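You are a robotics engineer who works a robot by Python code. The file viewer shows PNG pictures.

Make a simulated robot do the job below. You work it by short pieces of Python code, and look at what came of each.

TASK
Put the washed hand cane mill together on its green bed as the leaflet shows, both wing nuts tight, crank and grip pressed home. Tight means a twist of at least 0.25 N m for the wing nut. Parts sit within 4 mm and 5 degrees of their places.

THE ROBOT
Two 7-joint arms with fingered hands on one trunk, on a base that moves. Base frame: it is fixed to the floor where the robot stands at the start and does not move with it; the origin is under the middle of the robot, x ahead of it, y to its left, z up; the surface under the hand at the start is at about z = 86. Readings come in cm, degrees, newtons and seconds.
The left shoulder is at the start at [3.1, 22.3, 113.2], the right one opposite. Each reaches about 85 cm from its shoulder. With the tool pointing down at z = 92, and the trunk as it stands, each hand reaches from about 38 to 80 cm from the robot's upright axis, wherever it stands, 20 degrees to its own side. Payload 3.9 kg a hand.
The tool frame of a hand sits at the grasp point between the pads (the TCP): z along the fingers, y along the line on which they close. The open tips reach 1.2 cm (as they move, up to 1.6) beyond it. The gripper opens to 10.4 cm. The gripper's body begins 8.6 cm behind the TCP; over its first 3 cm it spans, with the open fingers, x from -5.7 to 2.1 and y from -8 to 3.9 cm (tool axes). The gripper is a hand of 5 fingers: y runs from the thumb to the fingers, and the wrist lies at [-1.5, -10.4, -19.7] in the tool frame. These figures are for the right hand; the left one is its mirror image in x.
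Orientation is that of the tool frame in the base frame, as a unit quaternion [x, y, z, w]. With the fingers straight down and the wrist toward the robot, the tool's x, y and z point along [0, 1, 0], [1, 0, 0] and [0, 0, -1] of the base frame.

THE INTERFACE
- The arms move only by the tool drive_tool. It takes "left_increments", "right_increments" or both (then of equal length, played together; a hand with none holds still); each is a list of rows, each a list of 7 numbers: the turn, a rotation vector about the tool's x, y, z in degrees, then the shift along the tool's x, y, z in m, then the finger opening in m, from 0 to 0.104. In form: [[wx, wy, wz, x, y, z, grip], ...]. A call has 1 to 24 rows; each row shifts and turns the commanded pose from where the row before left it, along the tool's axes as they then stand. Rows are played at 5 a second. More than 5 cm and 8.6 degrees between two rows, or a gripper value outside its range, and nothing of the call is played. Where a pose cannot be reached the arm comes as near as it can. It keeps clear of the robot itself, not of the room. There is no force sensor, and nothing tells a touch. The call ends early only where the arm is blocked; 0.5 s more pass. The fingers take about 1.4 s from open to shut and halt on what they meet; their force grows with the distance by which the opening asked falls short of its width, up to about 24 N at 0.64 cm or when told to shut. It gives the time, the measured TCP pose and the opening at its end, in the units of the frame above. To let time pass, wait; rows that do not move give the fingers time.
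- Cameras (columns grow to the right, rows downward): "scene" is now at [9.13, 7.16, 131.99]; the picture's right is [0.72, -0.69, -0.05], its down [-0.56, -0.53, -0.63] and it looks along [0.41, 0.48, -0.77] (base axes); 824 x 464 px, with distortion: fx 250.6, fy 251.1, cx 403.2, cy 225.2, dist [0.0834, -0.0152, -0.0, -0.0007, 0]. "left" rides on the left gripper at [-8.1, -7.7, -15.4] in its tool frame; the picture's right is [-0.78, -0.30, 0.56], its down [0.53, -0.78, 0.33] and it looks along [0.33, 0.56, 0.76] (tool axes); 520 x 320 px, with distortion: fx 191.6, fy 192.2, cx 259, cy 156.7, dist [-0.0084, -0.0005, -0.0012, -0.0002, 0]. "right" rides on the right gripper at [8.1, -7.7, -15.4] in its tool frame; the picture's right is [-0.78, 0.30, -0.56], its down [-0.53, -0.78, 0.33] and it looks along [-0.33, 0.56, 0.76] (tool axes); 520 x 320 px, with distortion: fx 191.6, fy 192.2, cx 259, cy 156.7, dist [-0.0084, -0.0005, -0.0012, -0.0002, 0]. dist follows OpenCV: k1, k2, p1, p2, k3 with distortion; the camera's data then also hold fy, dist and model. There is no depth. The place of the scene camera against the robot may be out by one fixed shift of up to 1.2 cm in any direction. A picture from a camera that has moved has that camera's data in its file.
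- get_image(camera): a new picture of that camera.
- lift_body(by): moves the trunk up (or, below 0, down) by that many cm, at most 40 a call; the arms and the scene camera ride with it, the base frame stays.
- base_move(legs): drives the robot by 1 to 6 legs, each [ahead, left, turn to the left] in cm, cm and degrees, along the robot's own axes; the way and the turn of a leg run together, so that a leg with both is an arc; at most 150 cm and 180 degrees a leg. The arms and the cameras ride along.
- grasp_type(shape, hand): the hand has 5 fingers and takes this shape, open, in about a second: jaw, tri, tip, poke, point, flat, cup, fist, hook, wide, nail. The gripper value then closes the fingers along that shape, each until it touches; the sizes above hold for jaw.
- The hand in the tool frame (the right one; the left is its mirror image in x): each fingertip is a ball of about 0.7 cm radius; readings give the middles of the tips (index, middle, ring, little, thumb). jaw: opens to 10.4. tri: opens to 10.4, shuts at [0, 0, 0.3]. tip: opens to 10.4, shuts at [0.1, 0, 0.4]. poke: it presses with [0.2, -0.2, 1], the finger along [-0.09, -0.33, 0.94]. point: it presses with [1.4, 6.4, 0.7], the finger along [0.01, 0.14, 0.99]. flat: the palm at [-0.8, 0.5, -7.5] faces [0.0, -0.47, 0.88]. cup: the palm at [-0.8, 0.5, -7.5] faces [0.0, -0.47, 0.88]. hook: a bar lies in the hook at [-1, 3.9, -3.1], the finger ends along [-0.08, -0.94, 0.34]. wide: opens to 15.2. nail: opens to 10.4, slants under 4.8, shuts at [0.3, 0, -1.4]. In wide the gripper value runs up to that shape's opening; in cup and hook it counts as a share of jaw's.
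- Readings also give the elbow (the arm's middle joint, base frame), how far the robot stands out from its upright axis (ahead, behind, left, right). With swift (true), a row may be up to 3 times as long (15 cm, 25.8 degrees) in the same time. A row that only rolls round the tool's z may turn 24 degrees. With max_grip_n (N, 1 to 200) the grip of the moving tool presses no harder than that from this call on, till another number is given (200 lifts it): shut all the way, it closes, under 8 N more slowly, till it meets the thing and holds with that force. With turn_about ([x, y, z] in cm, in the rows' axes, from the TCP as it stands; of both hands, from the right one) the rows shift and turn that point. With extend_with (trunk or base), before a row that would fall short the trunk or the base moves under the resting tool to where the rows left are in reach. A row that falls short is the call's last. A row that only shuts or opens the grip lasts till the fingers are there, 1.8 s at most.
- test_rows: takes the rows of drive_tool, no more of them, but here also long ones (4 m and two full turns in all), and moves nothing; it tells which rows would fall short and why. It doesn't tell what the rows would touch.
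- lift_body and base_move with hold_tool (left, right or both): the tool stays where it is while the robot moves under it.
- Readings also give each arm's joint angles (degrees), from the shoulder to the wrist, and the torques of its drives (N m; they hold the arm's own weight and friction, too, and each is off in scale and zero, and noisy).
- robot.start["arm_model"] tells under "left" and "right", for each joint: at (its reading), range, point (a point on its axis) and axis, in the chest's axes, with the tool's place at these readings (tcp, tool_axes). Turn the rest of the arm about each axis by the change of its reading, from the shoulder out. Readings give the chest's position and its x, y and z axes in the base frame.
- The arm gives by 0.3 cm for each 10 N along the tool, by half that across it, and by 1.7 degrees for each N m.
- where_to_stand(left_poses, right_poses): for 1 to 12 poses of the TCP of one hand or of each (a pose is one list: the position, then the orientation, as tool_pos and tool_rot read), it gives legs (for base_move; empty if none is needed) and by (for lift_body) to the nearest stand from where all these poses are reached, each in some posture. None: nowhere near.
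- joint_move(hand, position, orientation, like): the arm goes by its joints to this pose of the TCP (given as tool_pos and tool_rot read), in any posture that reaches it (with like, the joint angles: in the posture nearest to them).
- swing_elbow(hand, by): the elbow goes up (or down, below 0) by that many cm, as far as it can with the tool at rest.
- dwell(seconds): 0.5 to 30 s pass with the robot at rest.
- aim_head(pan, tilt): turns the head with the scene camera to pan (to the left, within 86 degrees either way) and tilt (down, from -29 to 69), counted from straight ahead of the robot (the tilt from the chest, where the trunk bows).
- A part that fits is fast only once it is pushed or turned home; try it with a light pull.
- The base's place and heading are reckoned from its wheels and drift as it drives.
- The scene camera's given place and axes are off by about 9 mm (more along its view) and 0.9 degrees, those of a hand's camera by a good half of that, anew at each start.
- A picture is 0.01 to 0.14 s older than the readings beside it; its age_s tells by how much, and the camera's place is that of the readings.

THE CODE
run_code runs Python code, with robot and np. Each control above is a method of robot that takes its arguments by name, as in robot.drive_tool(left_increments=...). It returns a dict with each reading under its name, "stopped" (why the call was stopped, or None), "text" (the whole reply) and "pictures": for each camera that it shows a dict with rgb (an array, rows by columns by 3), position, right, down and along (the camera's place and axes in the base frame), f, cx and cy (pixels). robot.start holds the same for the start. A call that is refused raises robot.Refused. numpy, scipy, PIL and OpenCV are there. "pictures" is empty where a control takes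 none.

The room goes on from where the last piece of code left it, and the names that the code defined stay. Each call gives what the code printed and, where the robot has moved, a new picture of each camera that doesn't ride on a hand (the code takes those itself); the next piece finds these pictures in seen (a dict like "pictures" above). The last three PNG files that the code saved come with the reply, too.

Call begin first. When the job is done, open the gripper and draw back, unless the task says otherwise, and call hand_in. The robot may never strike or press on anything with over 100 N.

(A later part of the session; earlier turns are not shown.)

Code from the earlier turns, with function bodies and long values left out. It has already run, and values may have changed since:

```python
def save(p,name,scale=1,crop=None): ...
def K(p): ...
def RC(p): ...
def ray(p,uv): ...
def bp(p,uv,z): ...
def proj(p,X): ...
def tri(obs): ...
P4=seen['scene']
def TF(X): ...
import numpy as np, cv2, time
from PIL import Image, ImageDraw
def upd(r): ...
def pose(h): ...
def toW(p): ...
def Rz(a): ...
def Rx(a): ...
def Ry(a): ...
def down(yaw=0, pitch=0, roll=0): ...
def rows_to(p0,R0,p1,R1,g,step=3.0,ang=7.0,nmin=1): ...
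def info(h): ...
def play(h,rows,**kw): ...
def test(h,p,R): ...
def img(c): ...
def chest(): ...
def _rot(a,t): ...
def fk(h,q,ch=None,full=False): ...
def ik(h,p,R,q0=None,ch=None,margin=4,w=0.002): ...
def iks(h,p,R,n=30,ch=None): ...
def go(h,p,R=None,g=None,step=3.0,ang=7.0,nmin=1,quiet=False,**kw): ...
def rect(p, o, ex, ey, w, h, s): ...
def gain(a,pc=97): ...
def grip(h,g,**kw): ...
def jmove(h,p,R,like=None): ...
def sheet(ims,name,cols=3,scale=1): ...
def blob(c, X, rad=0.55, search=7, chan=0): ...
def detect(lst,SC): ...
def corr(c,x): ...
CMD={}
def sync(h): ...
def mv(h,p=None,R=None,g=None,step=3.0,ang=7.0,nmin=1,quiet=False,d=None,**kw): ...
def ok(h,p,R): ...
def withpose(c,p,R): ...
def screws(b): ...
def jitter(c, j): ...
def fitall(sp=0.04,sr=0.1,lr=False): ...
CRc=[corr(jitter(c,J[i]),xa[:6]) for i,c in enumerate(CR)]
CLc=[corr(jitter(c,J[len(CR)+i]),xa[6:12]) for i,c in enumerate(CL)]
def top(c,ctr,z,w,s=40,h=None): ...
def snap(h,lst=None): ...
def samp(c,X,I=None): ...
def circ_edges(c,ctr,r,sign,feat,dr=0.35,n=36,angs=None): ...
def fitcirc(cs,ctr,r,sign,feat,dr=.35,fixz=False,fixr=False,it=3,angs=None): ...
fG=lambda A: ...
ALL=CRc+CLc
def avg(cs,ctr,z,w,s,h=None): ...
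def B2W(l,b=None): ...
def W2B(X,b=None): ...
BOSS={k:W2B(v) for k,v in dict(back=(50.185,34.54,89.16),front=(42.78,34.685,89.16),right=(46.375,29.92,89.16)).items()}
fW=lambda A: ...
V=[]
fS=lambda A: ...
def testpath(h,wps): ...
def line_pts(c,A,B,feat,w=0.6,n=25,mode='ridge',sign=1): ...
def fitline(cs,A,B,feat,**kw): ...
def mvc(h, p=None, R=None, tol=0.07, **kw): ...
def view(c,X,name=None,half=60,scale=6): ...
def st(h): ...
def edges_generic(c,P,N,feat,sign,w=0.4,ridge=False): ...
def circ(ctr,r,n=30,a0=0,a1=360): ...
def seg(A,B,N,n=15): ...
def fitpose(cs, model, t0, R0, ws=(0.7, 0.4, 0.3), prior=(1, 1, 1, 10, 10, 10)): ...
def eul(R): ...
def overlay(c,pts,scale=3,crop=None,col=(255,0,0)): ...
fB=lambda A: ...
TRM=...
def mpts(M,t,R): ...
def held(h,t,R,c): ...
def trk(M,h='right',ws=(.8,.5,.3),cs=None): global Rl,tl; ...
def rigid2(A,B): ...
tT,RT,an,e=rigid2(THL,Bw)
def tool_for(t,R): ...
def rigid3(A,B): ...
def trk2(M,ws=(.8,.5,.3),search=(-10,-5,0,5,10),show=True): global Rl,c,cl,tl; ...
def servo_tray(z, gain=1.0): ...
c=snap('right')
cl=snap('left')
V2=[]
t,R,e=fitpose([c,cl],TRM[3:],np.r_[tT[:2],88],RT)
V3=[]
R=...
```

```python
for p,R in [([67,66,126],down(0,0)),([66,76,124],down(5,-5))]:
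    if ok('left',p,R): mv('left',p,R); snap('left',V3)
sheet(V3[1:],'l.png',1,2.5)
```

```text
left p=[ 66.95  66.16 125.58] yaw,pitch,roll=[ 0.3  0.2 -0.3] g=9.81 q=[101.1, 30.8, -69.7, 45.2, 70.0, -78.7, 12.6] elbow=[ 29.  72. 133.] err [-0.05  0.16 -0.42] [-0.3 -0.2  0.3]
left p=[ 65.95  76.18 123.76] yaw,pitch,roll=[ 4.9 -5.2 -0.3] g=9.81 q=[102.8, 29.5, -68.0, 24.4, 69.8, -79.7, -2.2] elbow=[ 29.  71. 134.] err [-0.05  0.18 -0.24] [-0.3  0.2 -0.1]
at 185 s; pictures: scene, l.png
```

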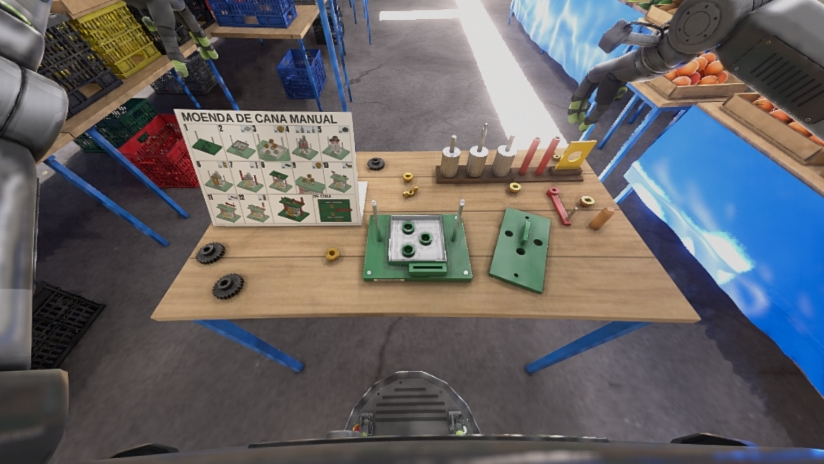

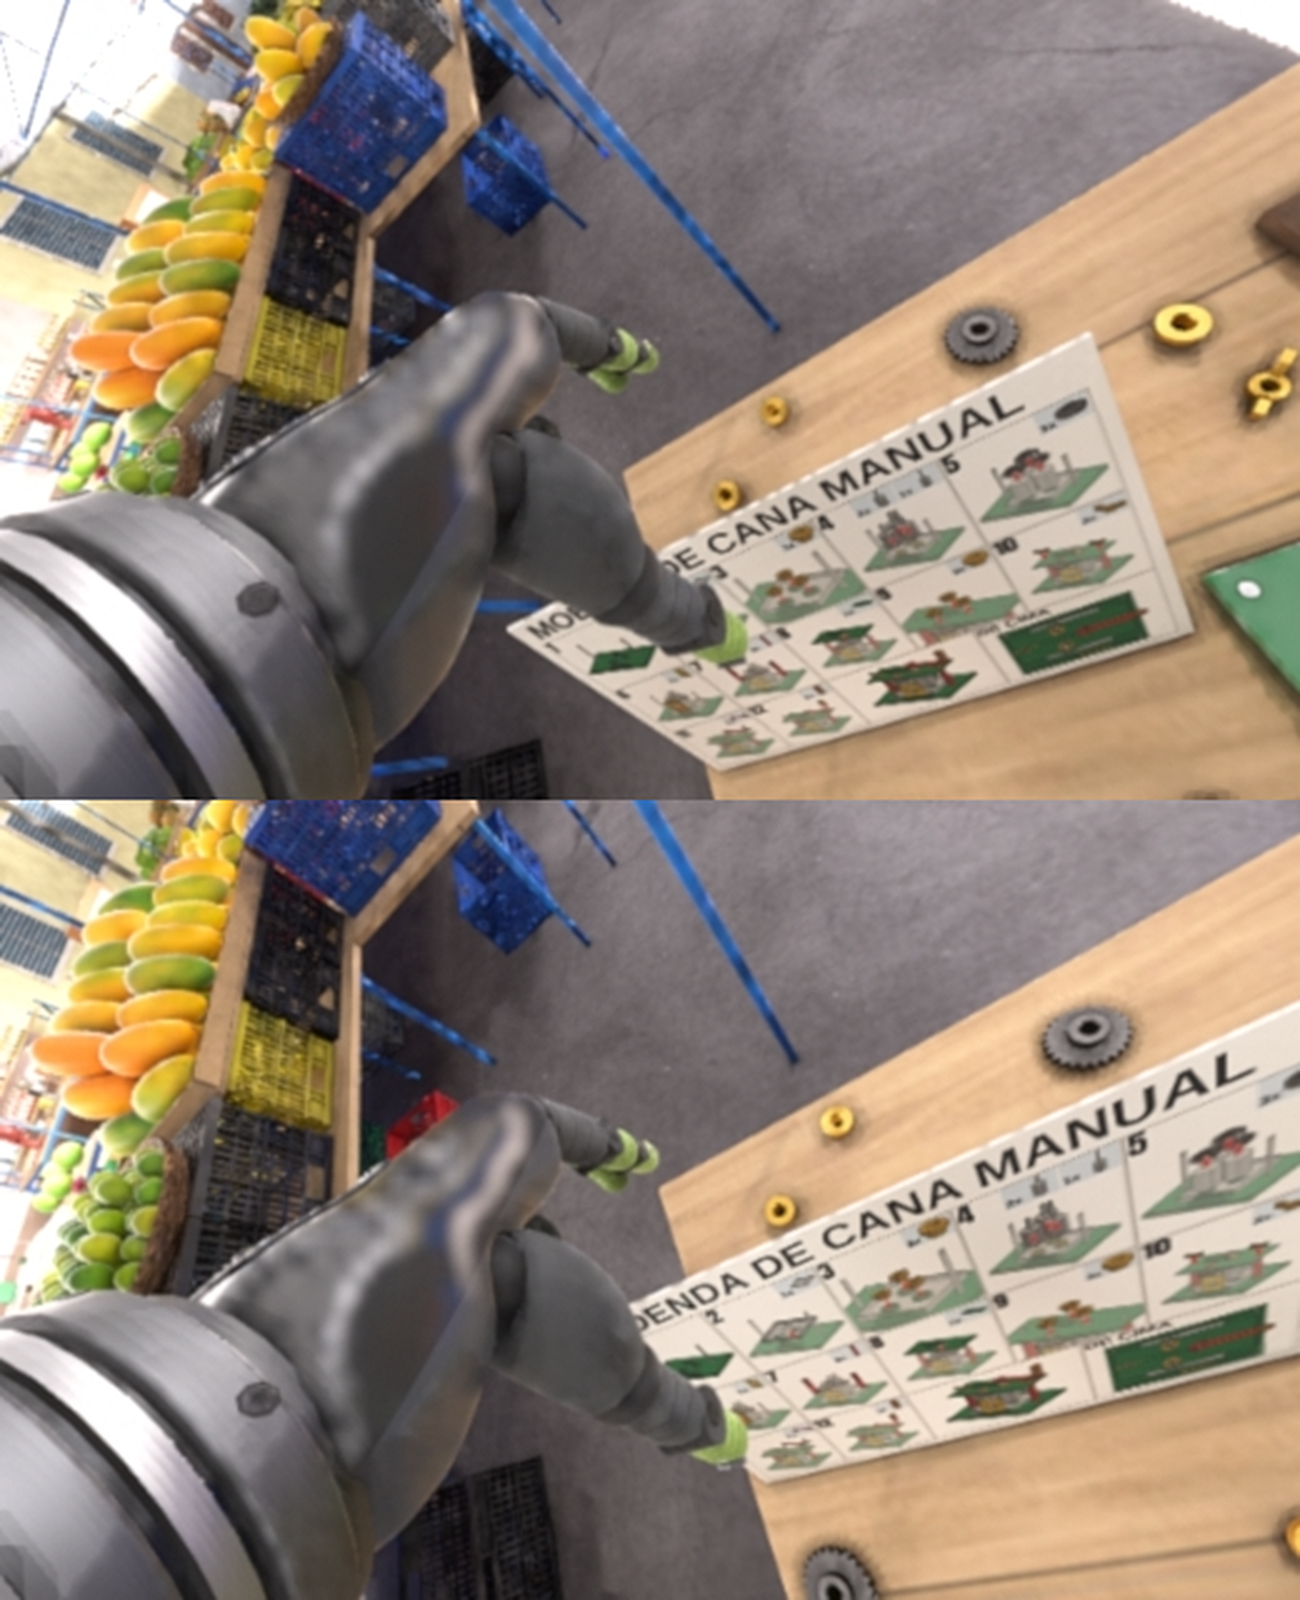

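```python
mv('left',[55,62,126],down(0,0))
mv('left',[43,60,106],down(0,-5)); snap('left',V3)
mv('left',[43,61,98],down(-10,0),g=5); snap('left',V3)
fY=lambda A:(A[...,0]+A[...,1])/2-A[...,2]
for n,a,b in [('B5',(775,410),(837,321)),('B6',(726,494),(780,410)),('G3',(980,327),(1087,226)),('corner',(624,472),(660,386)),('leaf TR',(1089,333),None)]:
    if b: print(n,tri([(V3[1],np.array(a)/2.5),(V3[2],np.array(b)/2.5)]))
Bp={}
for n,cs,uv in [('B1',[V3[0],V3[3],V3[4],CLc[9],CRc[3]],(604/1.5,397/1.5)),('B2',[V2[0],V2[1],V3[0],V3[1]],(318/1.5,208/1.5)),('B3',[V[2],V[3],V2[2],V[1]],(112,111)),('B4',[V[2],V[1],V[0]],(191,200))]:
    X=bp(cs[0],uv,87.6); r_=fitcirc(cs,X,1.6,-1,fY,dr=.5); r2=fitcirc(cs,r_[0][:3],.65,1,fY,dr=.3);print(n,X,r_,r2);Bp[n]=r_[0]
sheet([view(V3[4],Bp['B1'][:3],half=30,scale=8),view(V3[3],Bp['B1'][:3],half=30,scale=8),view(V2[0],Bp['B2'][:3],half=30,scale=8),view(V[2],Bp['B3'][:3],half=30,scale=8),view(V[2],Bp['B4'][:3],half=30,scale=8),view(P4W if 0 else toW(P4),Bp['B1'][:3],half=30,scale=8)],'a.png')
```

```text
left p=[ 54.86  62.1  125.67] yaw,pitch,roll=[0.2 0.1 0.1] g=9.81 q=[99.4, 48.5, -69.7, 88.6, 72.2, -88.4, 37.0] elbow=[ 23.  80. 132.] err [-0.14  0.1  -0.33] [ 0.1 -0.1  0.2]
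left p=[ 42.82  60.24 105.85] yaw,pitch,roll=[ 0.2 -4.9  0. ] g=9.81 q=[78.0, 64.9, -76.7, 122.6, 59.8, -77.2, 58.8] elbow=[ 16.  86. 124.] err [-0.18  0.24 -0.15] [ 0.  -0.1  0.2]
left p=[42.8  61.25 97.8 ] yaw,pitch,roll=[-10.1  -0.2  -0.1] g=5.46 q=[67.0, 69.3, -82.5, 121.4, 47.0, -56.7, 52.7] elbow=[ 13.  87. 122.] err [-0.2   0.25 -0.2 ] [-0.1  0.2 -0.1]
B5 (array([86.25, 67.56, 85.57]), [array([-0.02, -0.03]), array([-0.01,  0.01])])
B6 (array([79.4 , 77.57, 86.57]), [array([0.08, 0.15]), array([-0.09, -0.18])])
G3 (array([81.98, 44.84, 86.4 ]), [array([-0.21, -0.26]), array([0.14, 0.28])])
corner (array([90.45, 91.28, 85.38]), [array([-0.19, -0.33]), array([0.2 , 0.34])])
B1 [42.92 54.57 87.6 ] (array([42.79, 54.79, 87.84,  1.65]), np.float64(0.04796455862661886)) (array([42.84, 54.83, 87.81,  0.63]), np.float64(0.0609260536868339))
B2 [73.13 34.16 87.6 ] (array([72.79, 34.09, 88.06,  1.71]), np.float64(0.07072105016180585)) (array([72.71, 34.1 , 88.24,  0.68]), np.float64(0.07099442733984096))
B3 [66.62  0.22 87.6 ] (array([66.56,  0.24, 87.59,  1.7 ]), np.float64(0.0643276861656128)) (array([66.6 ,  0.25, 87.53,  0.66]), np.float64(0.05966119150722016))
B4 [ 59.72 -18.71  87.6 ] (array([ 59.73, -18.56,  87.82,   1.7 ]), np.float64(0.07481666986486457)) (array([ 59.7 , -18.51,  87.88,   0.63]), np.float64(0.06359237041486487))
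at 190 s; pictures: scene, a.png
```

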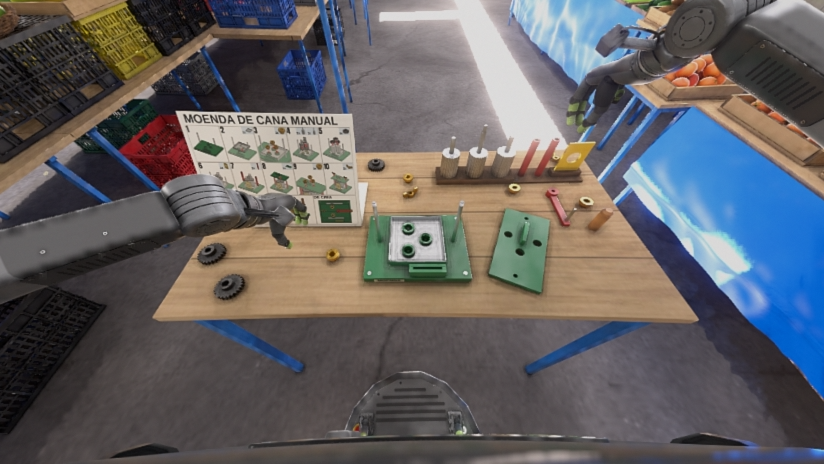

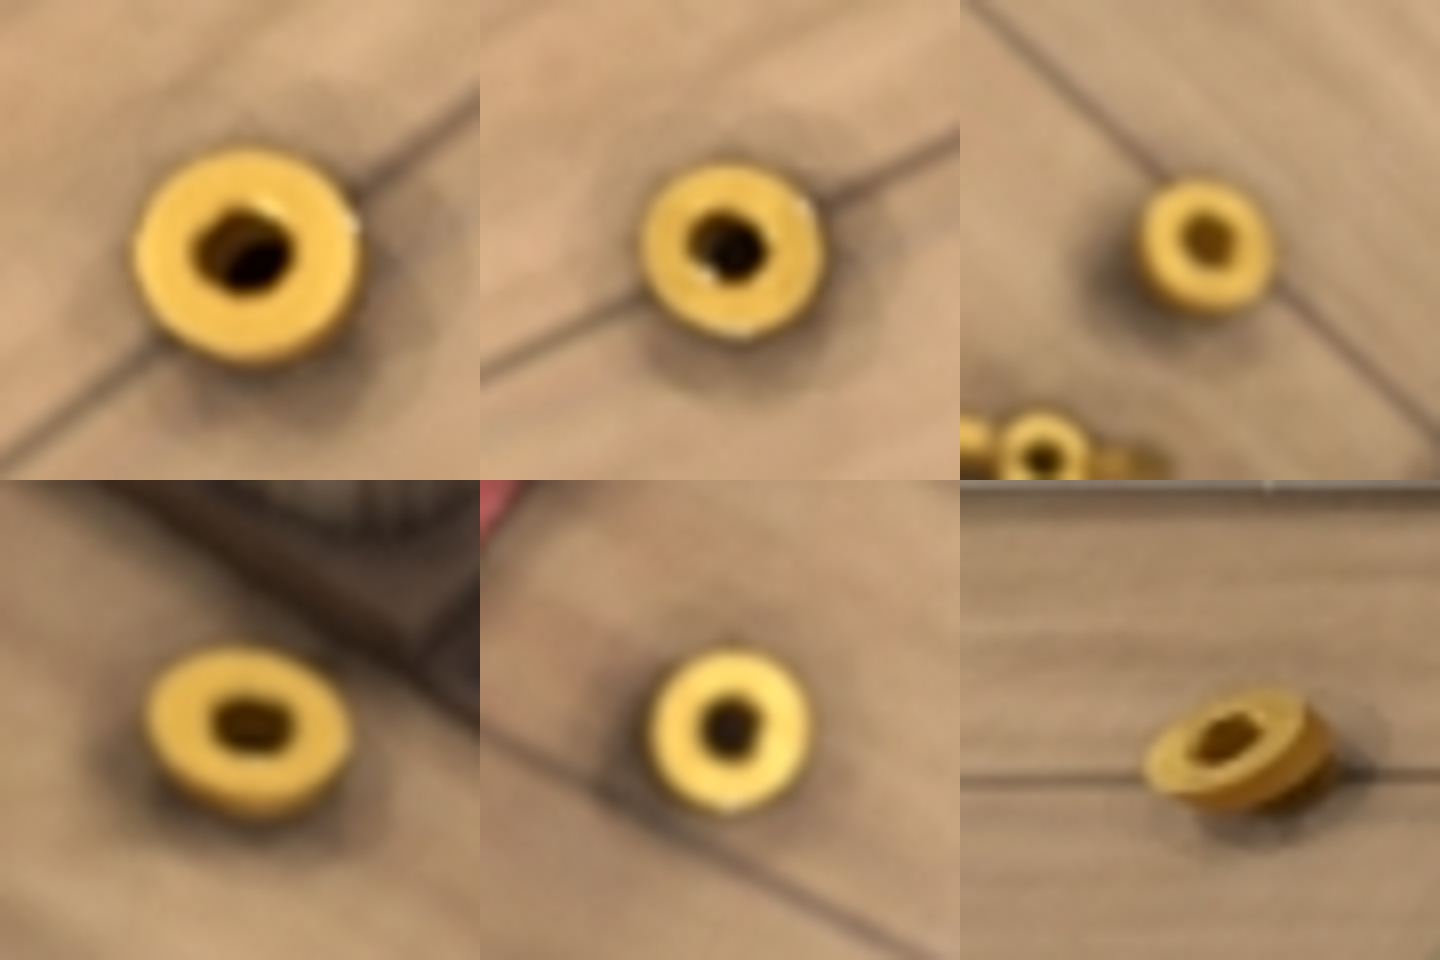

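```python
mv('left',[42,58,104],down(-35,5),g=0.5)
mv('right',[64,-2,104],down(0,0),g=5.2); W1=[snap('right')]
mv('right',[66.5,0.25,96],down(0,0)); snap('right',W1)
def bushfit(cs,X,z=87.8):
    X=np.r_[X[:2],z]
    a=fitcirc(cs,X,1.62,-1,fY,dr=.45,fixz=True);b=fitcirc(cs,a[0][:3],.63,1,fY,dr=.3,fixz=True);print(a,b);return b[0][:3]
X=bushfit(W1,Bp['B3']);bushfit(W1[1:],Bp['B3'])
print(fitcirc(W1+[V[2],V[3],V2[2],V[1]],X,.63,1,fY,dr=.3))
sheet([overlay(W1[1],np.r_[circ(X,1.6)[0],circ(X,.63)[0]],2),snap('left')['rgb'].repeat(2,0).repeat(2,1)],'r.png',1)
```

```text
left p=[ 41.79  58.14 103.83] yaw,pitch,roll=[-35.1   5.1  -0. ] g=0.73 q=[72.9, 73.3, -79.7, 122.8, 69.8, -47.0, 19.2] elbow=[ 11.  88. 124.] err [-0.21  0.14 -0.17] [-0.1 -0.  -0.1]
right p=[ 63.98  -2.03 103.98] yaw,pitch,roll=[ 0.2 -0.3 -0. ] g=5.1 q=[77.3, 47.4, -73.0, 65.4, 67.4, -58.0, 19.7] elbow=[ 24. -10. 123.] err [-0.02 -0.03 -0.02] [-0.   0.3  0.2]
right p=[66.52  0.2  96.01] yaw,pitch,roll=[ 0.2 -0.3 -0. ] g=5.1 q=[70.9, 38.9, -73.2, 53.9, 64.7, -49.4, 18.1] elbow=[ 26.  -6. 119.] err [ 0.02 -0.05  0.01] [-0.   0.3  0.2]
(array([66.56,  0.2 , 87.8 ,  1.72]), np.float64(0.0439577055767163)) (array([66.6 ,  0.15, 87.8 ,  0.68]), np.float64(0.05165260715751907))
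(array([66.56,  0.17, 87.8 ,  1.71]), np.float64(0.02823472782409997)) (array([66.58,  0.1 , 87.8 ,  0.7 ]), np.float64(0.041327790511892115))
(array([66.61,  0.21, 87.61,  0.65]), np.float64(0.06604242379722769))
at 195 s; pictures: scene, r.png
```

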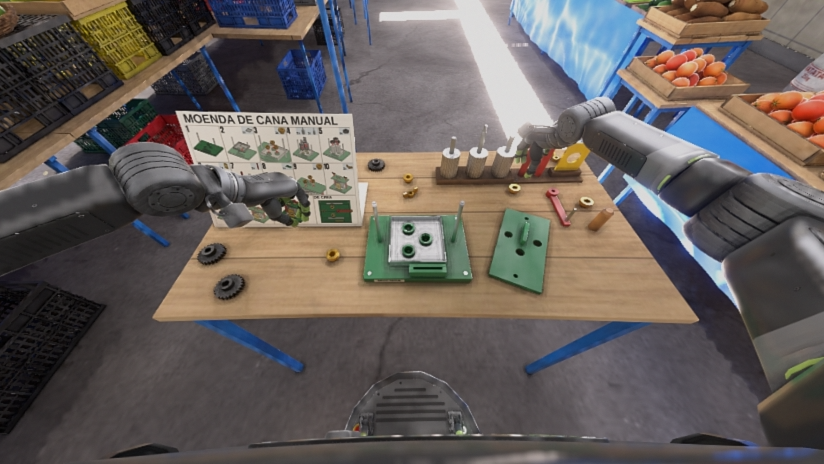

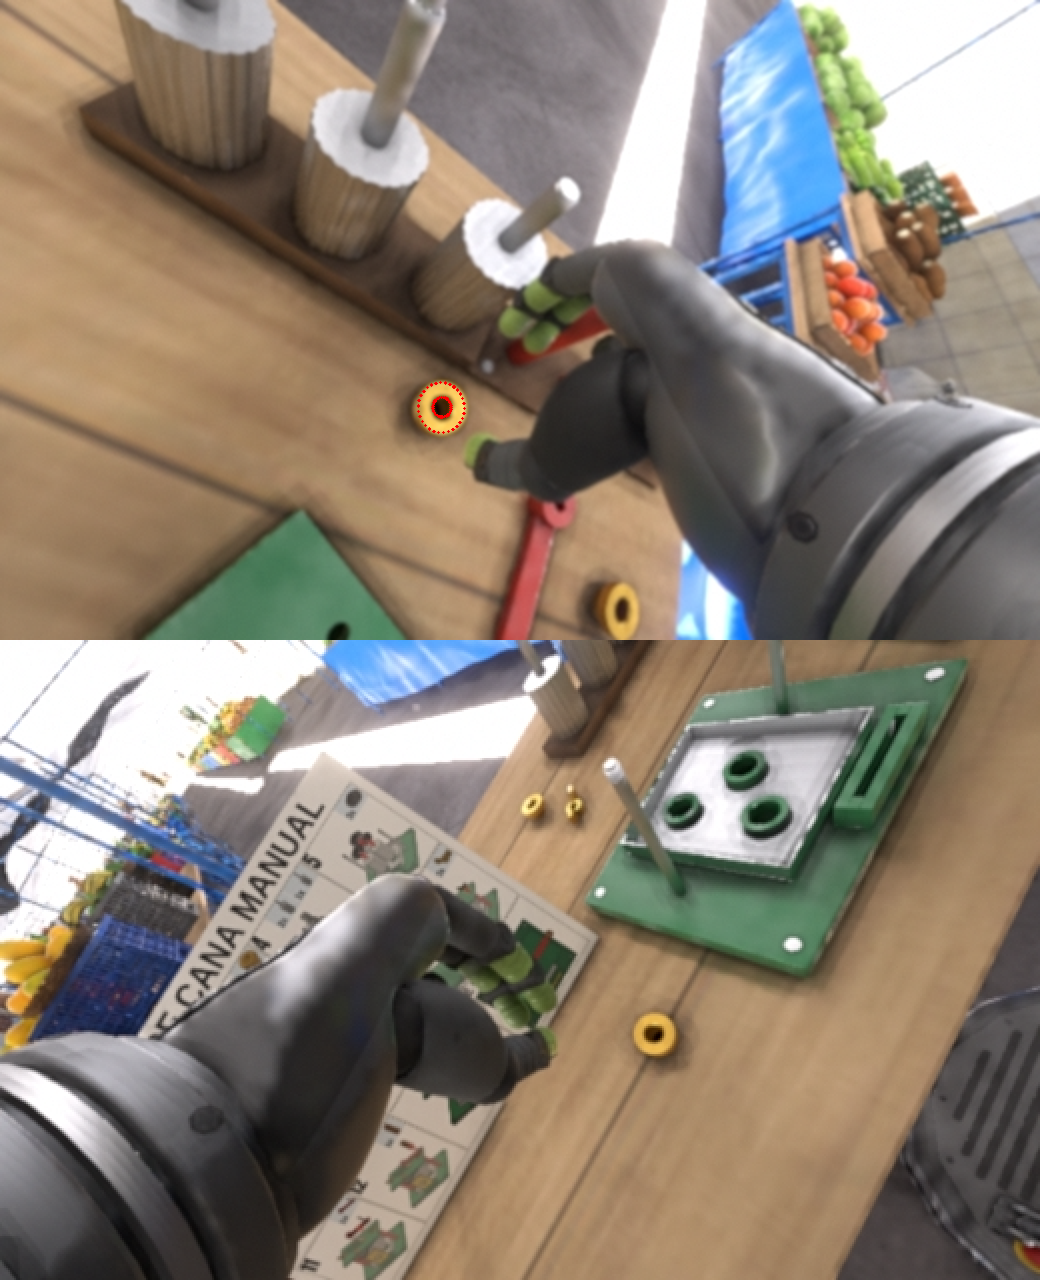

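```python
RV=[V2[2],W1[1],W1[0],V[3],V[2],V[4]]
ROL={}
for n,a,b in [('R3',(232/1.5,(764-480)/1.5),(505/2,245/2)),('R2',(148/1.5,(718-480)/1.5),(369/2,138/2))]:
    X,e=tri([(V2[2],a),(W1[1],b)]);r_=fitcirc(RV,X,2.6,-1,fW,dr=.5);print(n,X,r_);ROL[n]=r_[0]
X=bp(V2[2],(48/1.5,(662-480)/1.5),ROL['R2'][2]);r_=fitcirc([V2[2],V3[0],CLc[0],CLc[7],V[4]],X,2.6,-1,fW,dr=.5);print(r_);ROL['R1']=r_[0]
print('R3 tip',tri([(V2[2],(243/1.5,267/1.5)),(W1[1],(567/2,190/2)),(V[3],(226,39))]))
print('R2 tip',tri([(V2[2],(148/1.5,191/1.5)),(V[4],(273,7)),(V2[1],((1240-780)/1.5,387/1.5))]))
print('T1',tri([(V2[2],(310/1.5,308/1.5)),(V[2],(174,57)),(V[3],(259,79))]))
print('T2',tri([(V2[2],(352/1.5,332/1.5)),(V[2],(207,82)),(V[3],(283,101))]))
print('rack',bp(W1[1],(82/2,105/2),88),bp(W1[1],(470/2,362/2),88),bp(W1[1],(95/2,135/2),86))
upd(robot.aim_head(pan=-30,tilt=35));S=img('scene');save(view(S,[68,0,98],half=60,scale=8),'a.png')
```

```text
R3 [73.58  3.33 96.1 ] (array([73.9 ,  3.34, 96.  ,  2.79]), np.float64(0.06034650677727216))
R2 [73.9  11.92 95.95] (array([74.04, 11.83, 96.06,  2.79]), np.float64(0.06704454929227754))
(array([74.21, 20.39, 96.12,  2.81]), np.float64(0.06934852257678381))
R3 tip (array([ 73.75,   3.31, 101.23]), [array([0.47, 0.36]), array([-0.68,  0.26]), array([ 0.03, -0.64])])
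R2 tip (array([ 74.08,  11.73, 104.78]), [array([1.43, 0.73]), array([-1.02, -0.75]), array([0.6 , 0.14])])
T1 (array([73.82, -4.23, 99.59]), [array([-1.07, -0.05]), array([0.32, 0.22]), array([ 0.75, -0.02])])
T2 (array([73.75, -9.82, 99.55]), [array([-0.24, -0.35]), array([-0.65,  0.66]), array([ 0.86, -0.31])])
rack [71.11 24.28 88.  ] [70.24 -0.37 88.  ] [71.01 24.11 86.  ]
at 196 s; pictures: scene, a.png
```

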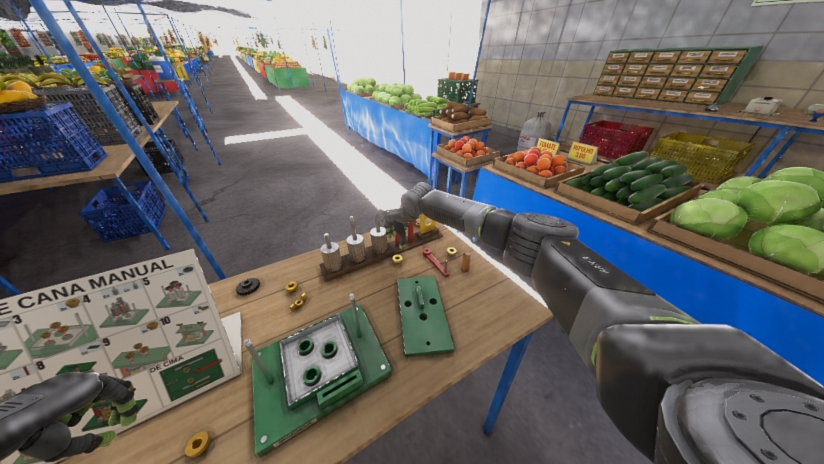

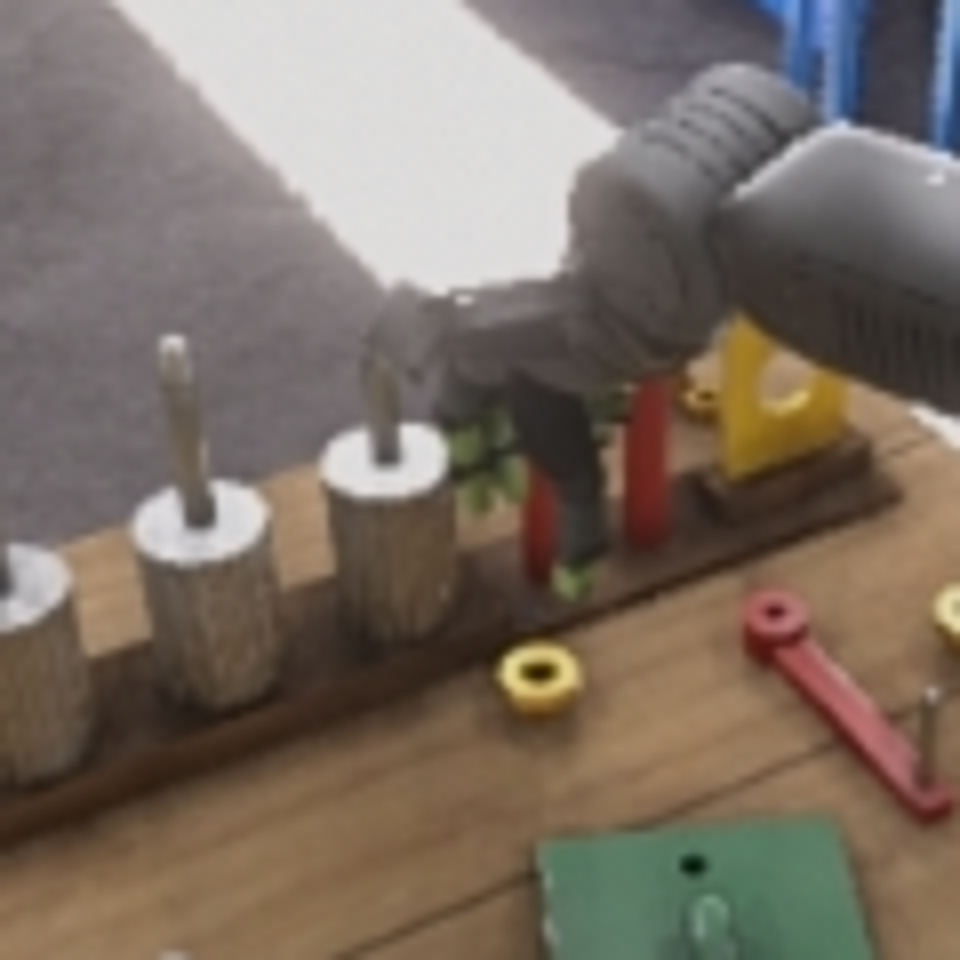

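```python
mv('right',[60,-2,112],down(0,0))
p,R=[42,8,128],down(52,0)
if ok('right',p,R):
    mv('right',p,R,g=4.5)
    upd(robot.aim_head(pan=-38,tilt=10));S=img('scene')
    tp,tR=pose('right')
    def grid(a,s,x0,y0,dx,dy):
        im=Image.fromarray(a);d=ImageDraw.Draw(im)
        for k in range(0,a.shape[1]//s+1,2):
            d.line([k*s,0,k*s,a.shape[0]],fill=(255,255,0) if x0+dx*k==0 else (0,200,255),width=1);d.text((k*s+2,2),str(x0+dx*k),fill=(255,0,0))
        for k in range(0,a.shape[0]//s+1,2):
            d.line([0,k*s,a.shape[1],k*s],fill=(255,255,0) if y0+dy*k==0 else (0,200,255),width=1);d.text((2,k*s+2),str(y0+dy*k),fill=(255,0,0))
        return np.array(im)
    a=rect(S,tp+tR@[0,10,-28],-tR[:,1],tR[:,2],30,32,35)
    save(grid(a,35,10,-28,-1,1),'a.png');print(tR.T@(S['position']-tp))
```

```text
right p=[ 60.01  -2.03 111.91] yaw,pitch,roll=[ 0.  -0.1  0.1] g=5.1 q=[83.5, 54.4, -71.2, 77.9, 69.1, -68.2, 23.7] elbow=[ 22. -13. 126.] err [ 0.01 -0.03 -0.09] [0.1 0.1 0. ]
right p=[ 42.01   7.72 128.2 ] yaw,pitch,roll=[52.4 -0.   0.2] g=4.6 q=[97.5, 62.0, -58.3, 98.2, 107.7, -90.6, -8.8] elbow=[ 17. -16. 129.] err [ 0.01 -0.28  0.2 ] [0.1 0.2 0.4]
[ 39.08  -5.19 -24.06]
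at 201 s; pictures: scene, a.png
```

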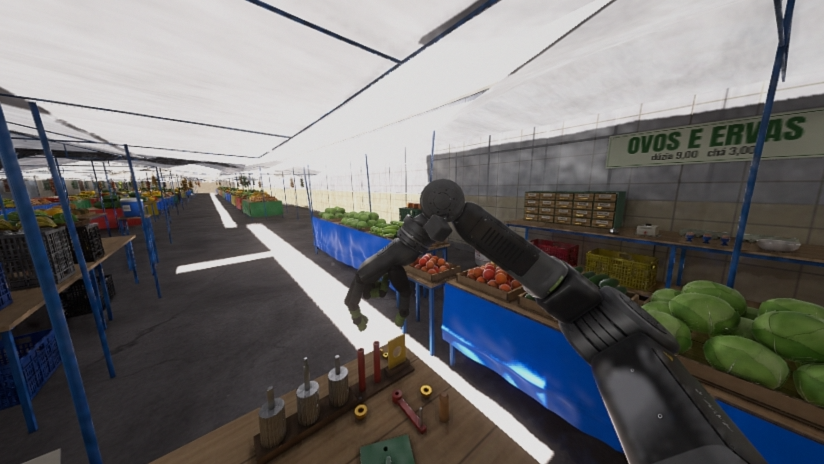

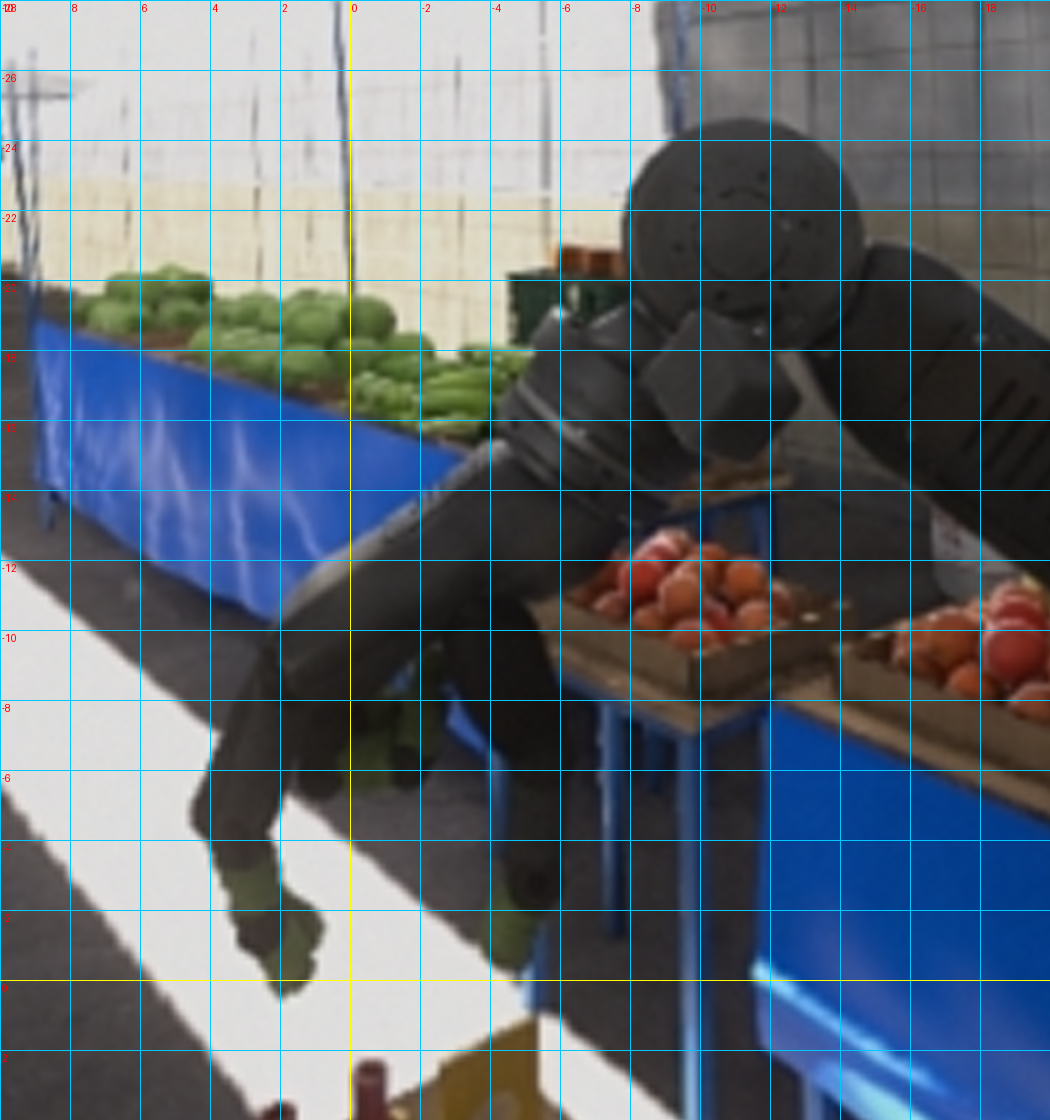

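```python
upd(robot.aim_head(pan=-10,tilt=52))
mv('right',[52,2,115],down(0,0))
B3=np.array([66.6,0.2,87.7])
mv('right',[64,0,106],down(-45,0),g=4.4)
mv('right',[B3[0],B3[1],93],down(-45,0)); c=snap('right'); X=bushfit([c],B3,87.7)
def corr_to(h,p,R=None,**kw):
    # go to p, allowing for the present gap between the reading and the command
    pm,_=pose(h); return mv(h,np.array(p)+(CMD[h][0]-pm)*0.6,R,**kw)
mv('right',[X[0],X[1],87.7],step=1.2); c=snap('right'); X=bushfit([c],B3,87.7)
save(view(c,X,half=70),'r.png')
```

```text
right p=[ 52.02   1.7  115.03] yaw,pitch,roll=[ 0.  -0.1 -0.1] g=4.6 q=[85.3, 63.0, -69.0, 100.8, 68.8, -77.0, 37.0] elbow=[ 17. -16. 126.] err [ 0.02 -0.3   0.03] [-0.1  0.1  0. ]
right p=[ 64.04  -0.11 105.96] yaw,pitch,roll=[-45.1  -0.3  -0.1] g=4.46 q=[83.2, 37.5, -77.6, 65.5, 46.6, -83.9, 72.7] elbow=[ 28.  -6. 124.] err [ 0.04 -0.11 -0.04] [ 0.2  0.3 -0.1]
right p=[66.41  0.2  92.87] yaw,pitch,roll=[-45.1  -0.3  -0.1] g=4.46 q=[73.3, 29.1, -80.8, 48.6, 42.7, -67.9, 74.4] elbow=[ 30.  -2. 118.] err [-0.19  0.   -0.13] [ 0.2  0.3 -0.1]
(array([66.45, -0.04, 87.7 ,  1.71]), np.float64(0.06203861292298907)) (array([66.46, -0.11, 87.7 ,  0.71]), np.float64(0.04197045439151775))
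right p=[66.41 -0.26 87.64] yaw,pitch,roll=[-45.1  -0.3  -0.1] g=4.46 q=[68.8, 25.7, -80.4, 41.2, 40.7, -61.4, 74.6] elbow=[ 29.   0. 115.] err [-0.05 -0.14 -0.06] [ 0.2  0.3 -0.1]
(array([66.5 ,  0.18, 87.7 ,  1.82]), np.float64(0.07832916405401902)) (array([66.41,  0.08, 87.7 ,  0.7 ]), np.float64(0.030348943363422753))
at 210 s; pictures: scene, r.png
```

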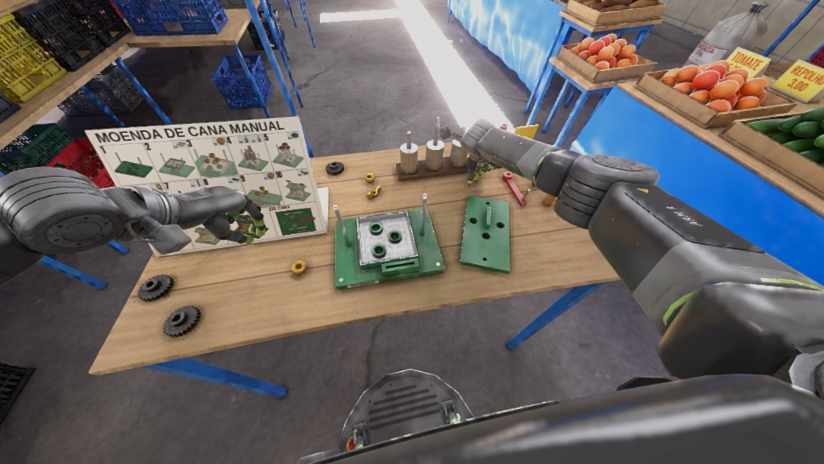

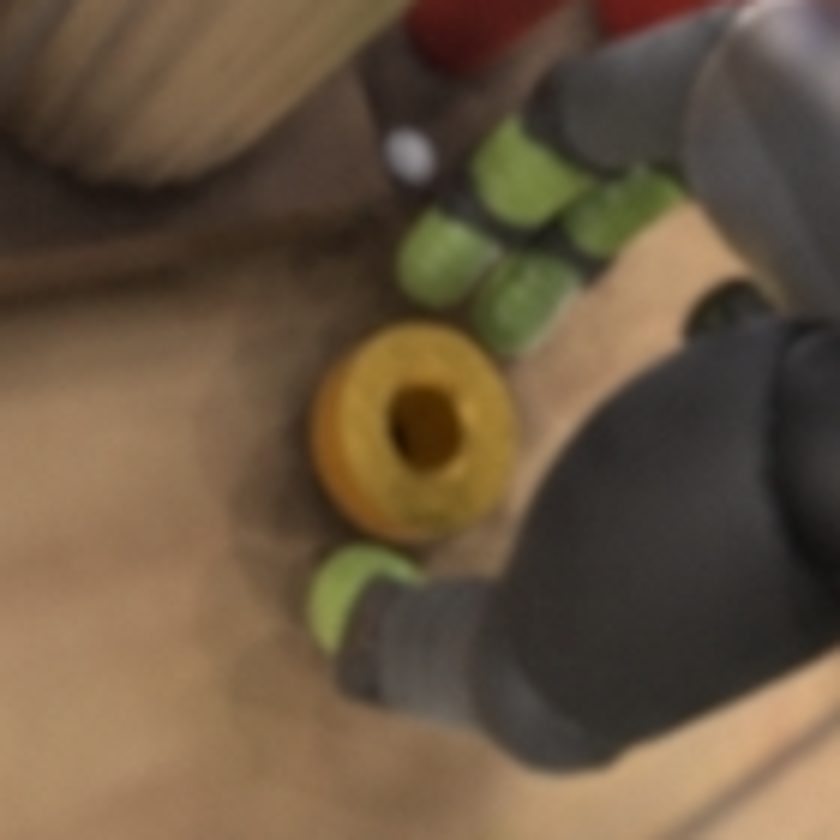

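```python
mv('right',d=[0.03,0.33,0])
grip('right',0,max_grip_n=12); st('right'); c0=snap('right')
mv('right',d=[0,0,3],step=.8); c1=snap('right')
mv('right',[63,0,104]); c2=snap('right'); st('right')
sheet([view(k,k['tp'],half=40) for k in (c0,c1,c2)],'r.png')
```

```text
right p=[66.42  0.25 87.55] yaw,pitch,roll=[-44.9  -0.3  -0.2] g=4.46 q=[68.8, 25.3, -80.4, 41.1, 40.5, -61.6, 74.9] elbow=[ 29.  -0. 115.] err [-0.07  0.03 -0.15] [0.  0.4 0.1]
right p=[66.41  0.22 87.58] yaw,pitch,roll=[-45.   -0.3  -0.2] g=2.74 q=[68.8, 25.4, -80.4, 41.3, 40.5, -61.7, 74.9] elbow=[ 29.  -0. 115.] tips [[0.85, 1.91, 0.36], [-0.91, 1.95, 0.35], [-2.58, -0.58, -6.43], [-3.68, -0.65, -6.96], [-0.05, -2.07, 0.24]] tq [15.54, 1.89, 3.3, 1.35, -0.68, 0.11, -0.06]
right p=[66.42  0.08 90.72] yaw,pitch,roll=[-44.9  -0.3  -0.3] g=2.74 q=[70.8, 27.9, -79.4, 46.3, 40.7, -65.8, 74.6] elbow=[ 29.  -1. 117.] err [-0.07 -0.14  0.02] [0.  0.5 0.1]
right p=[ 63.02  -0.04 103.92] yaw,pitch,roll=[-44.9  -0.3  -0.3] g=2.74 q=[81.4, 39.4, -78.3, 69.4, 46.1, -83.5, 75.3] elbow=[ 27.  -6. 122.] err [ 0.02 -0.04 -0.08] [0.  0.5 0.1]
right p=[ 63.02  -0.04 103.92] yaw,pitch,roll=[-44.9  -0.3  -0.3] g=2.74 q=[81.4, 39.4, -78.3, 69.4, 46.1, -83.5, 75.3] elbow=[ 27.  -6. 122.] tips [[0.85, 1.91, 0.36], [-0.91, 1.95, 0.35], [-2.57, -0.34, -6.57], [-3.71, -0.47, -7.05], [0.16, -2.11, 0.21]] tq [13.29, 0.45, 5.14, 0.54, -0.82, 0.18, -0.06]
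at 216 s; pictures: scene, r.png
```

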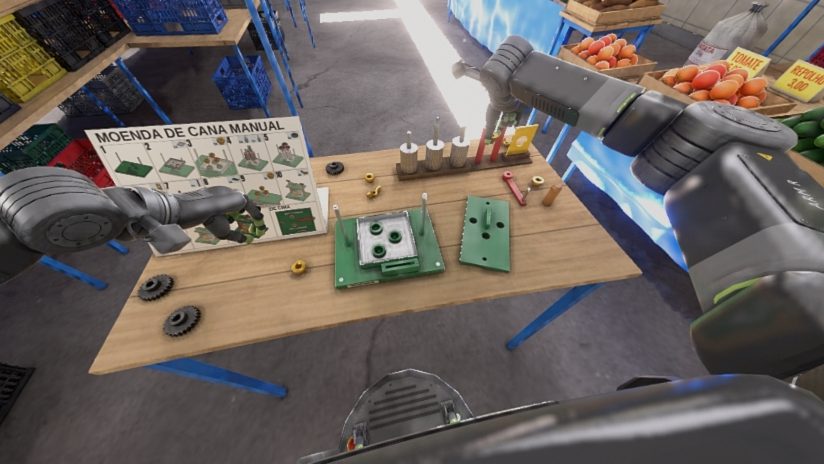

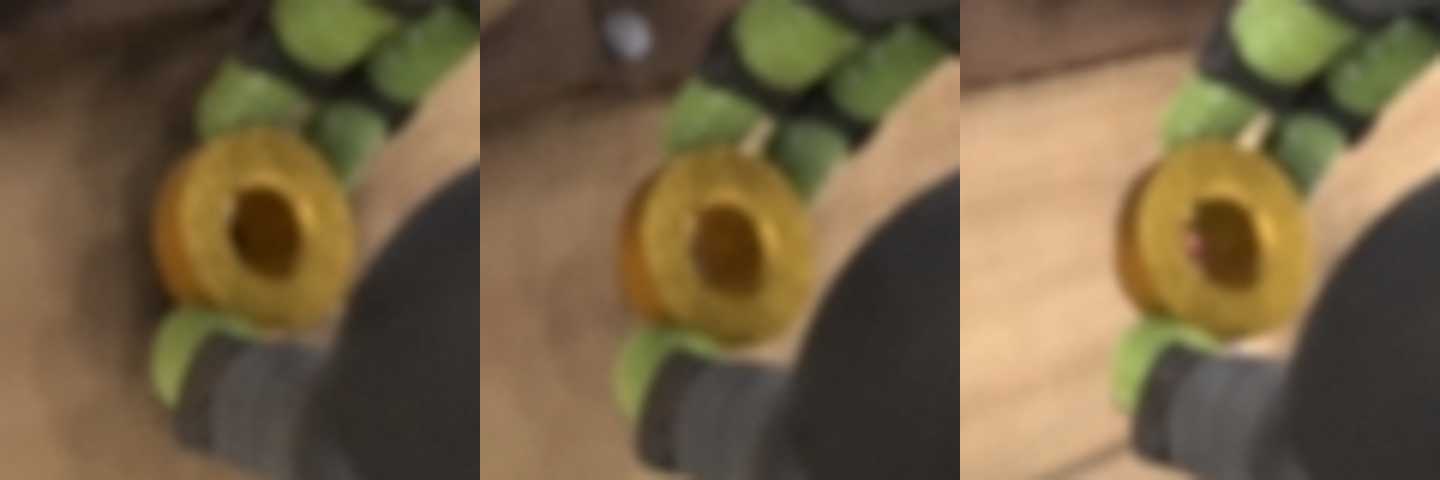

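```python
Pb=B2W(BOSS['back'])
mv('right',[56,8,109],down(0))
mv('right',[Pb[0],Pb[1],108],down(40))
mv('right',[Pb[0],Pb[1],93.5],down(40),step=2)
c=snap('right');cl=snap('left')
sheet([view(c,c['tp']-[0,0,1.5],half=50,scale=7),view(cl,c['tp']-[0,0,1.5],half=35,scale=10)],'r.png',2)
```

```text
right p=[ 55.96   7.9  109.02] yaw,pitch,roll=[ 0.1 -0.1  0.2] g=2.73 q=[81.1, 52.7, -73.5, 96.1, 60.5, -72.4, 44.3] elbow=[ 22. -12. 124.] err [-0.04 -0.1   0.02] [0.2 0.1 0.1]
right p=[ 50.06  34.45 108.06] yaw,pitch,roll=[40.  -0.1  0.6] g=2.73 q=[81.9, 27.2, -76.3, 97.7, 65.9, -68.4, 31.4] elbow=[ 31.  -1. 122.] err [-0.12 -0.09  0.06] [0.3 0.5 0. ]
right p=[50.09 34.55 93.67] yaw,pitch,roll=[39.8  0.1  0.3] g=2.73 q=[68.6, 26.5, -84.0, 93.0, 51.7, -54.7, 32.9] elbow=[ 29.  -0. 115.] err [-0.09  0.01  0.17] [ 0.2  0.1 -0.2]
at 223 s; pictures: scene, r.png
```

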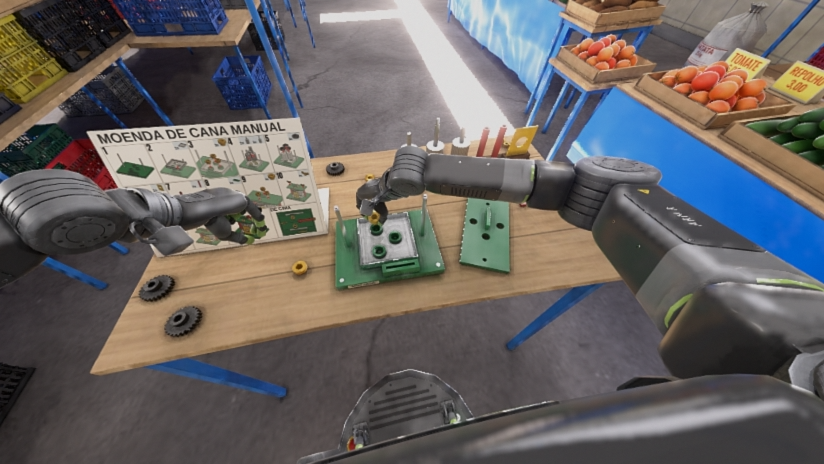

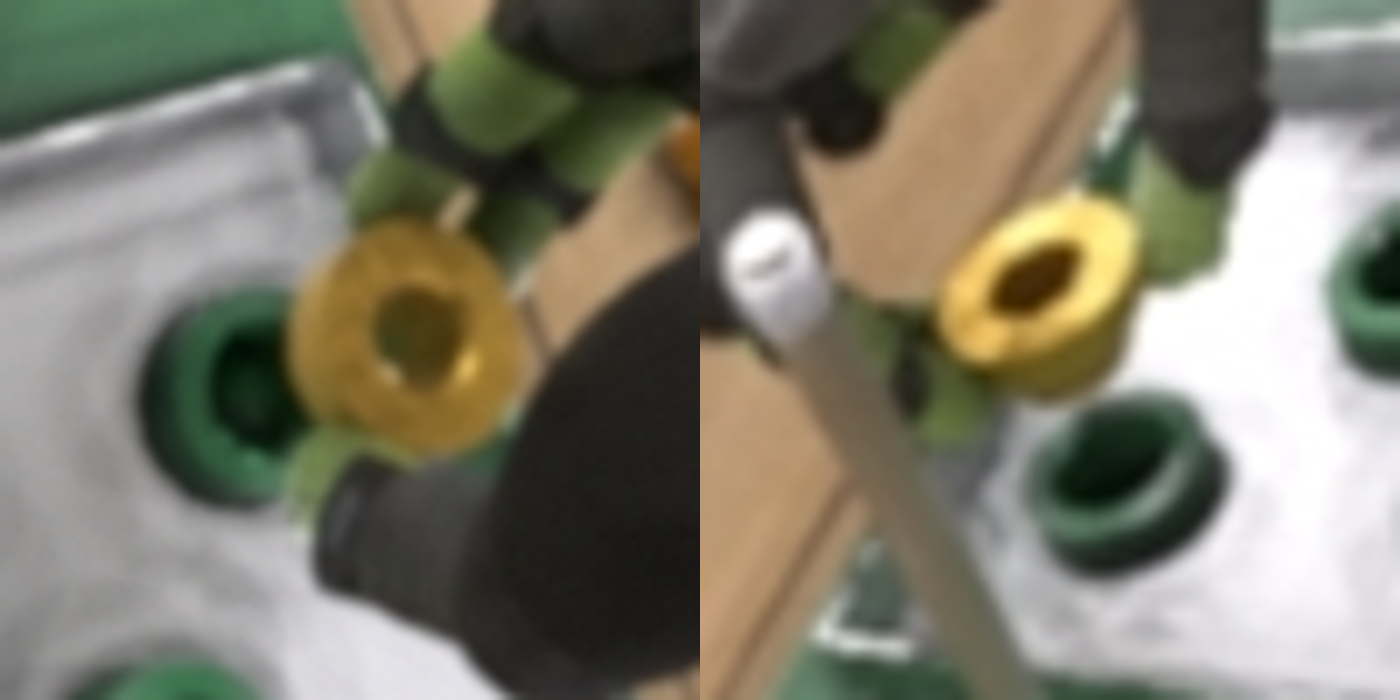

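```python
fGR=lambda A:A[...,1]-A[...,0]
ED={}
for n,A,B,sg in [('back',(10.2,11,-.15),(10.2,-11,-.15),-1),('left',(-8,13.3,-.15),(8,13.3,-.15),-1),('right',(8,-13.3,-.15),(-8,-13.3,-.15),-1),('front',(-10.2,12,-.15),(-10.2,4,-.15),1)]:
    for sg in (1,-1):
        a,b,e=fitline(ALL,B2W(A),B2W(B),fGR,mode='edge',sign=sg,w=.5);print(n,sg,W2B(a),W2B(b),round(e,3))
# rod tops
for X in ([46.4,42.17,103],[46.16,22.32,103]):
    ob=[]
    for k in ALL:
        uv=blob(k,np.array(X),rad=.5,search=4)
        if uv is not None: ob.append((k,uv))
    Y,e=tri(ob);print(len(ob),W2B(Y),np.abs(e).mean())
for ctr in ((.9,9.9,-.1),(.9,-10,-.1)):
    sheet([avg(ALL,B2W(ctr),z,4,60) for z in (87.8,95,101.5,102.3,102.8,103.3)],'a.png' if ctr[1]>0 else 'b.png',6)
```

```text
back 1 [ 8.45 10.98  3.37] [  9.15 -11.01   3.37] 0.099
back -1 [10.3  11.   -0.29] [ 10.32 -11.    -0.29] 0.061
left 1 [-7.98 12.44 -0.16] [ 8.02 13.09 -0.16] 0.074
left -1 [-8.   13.48 -0.37] [ 8.   13.47 -0.37] 0.068
right 1 [  8.   -12.43   0.08] [ -8.   -12.51   0.08] 0.09
right -1 [  8.   -13.51  -0.47] [ -8.   -13.58  -0.47] 0.065
front 1 [-10.31  12.    -0.24] [-10.32   4.    -0.24] 0.035
front -1 [-9.38 12.   -0.25] [-9.62  4.   -0.25] 0.091
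4 [ 0.68 10.01 15.49] 0.5945203047492562
4 [  0.84 -10.08  14.97] 0.3709473303176942
numpy/_core/fromnumeric.py:3860: RuntimeWarning: Mean of empty slice.
  return _methods._mean(a, axis=axis, dtype=dtype,
numpy/_core/_methods.py:144: RuntimeWarning: invalid value encountered in divide
  ret = ret.dtype.type(ret / rcount)
at 223 s; pictures: a.png, b.png
```

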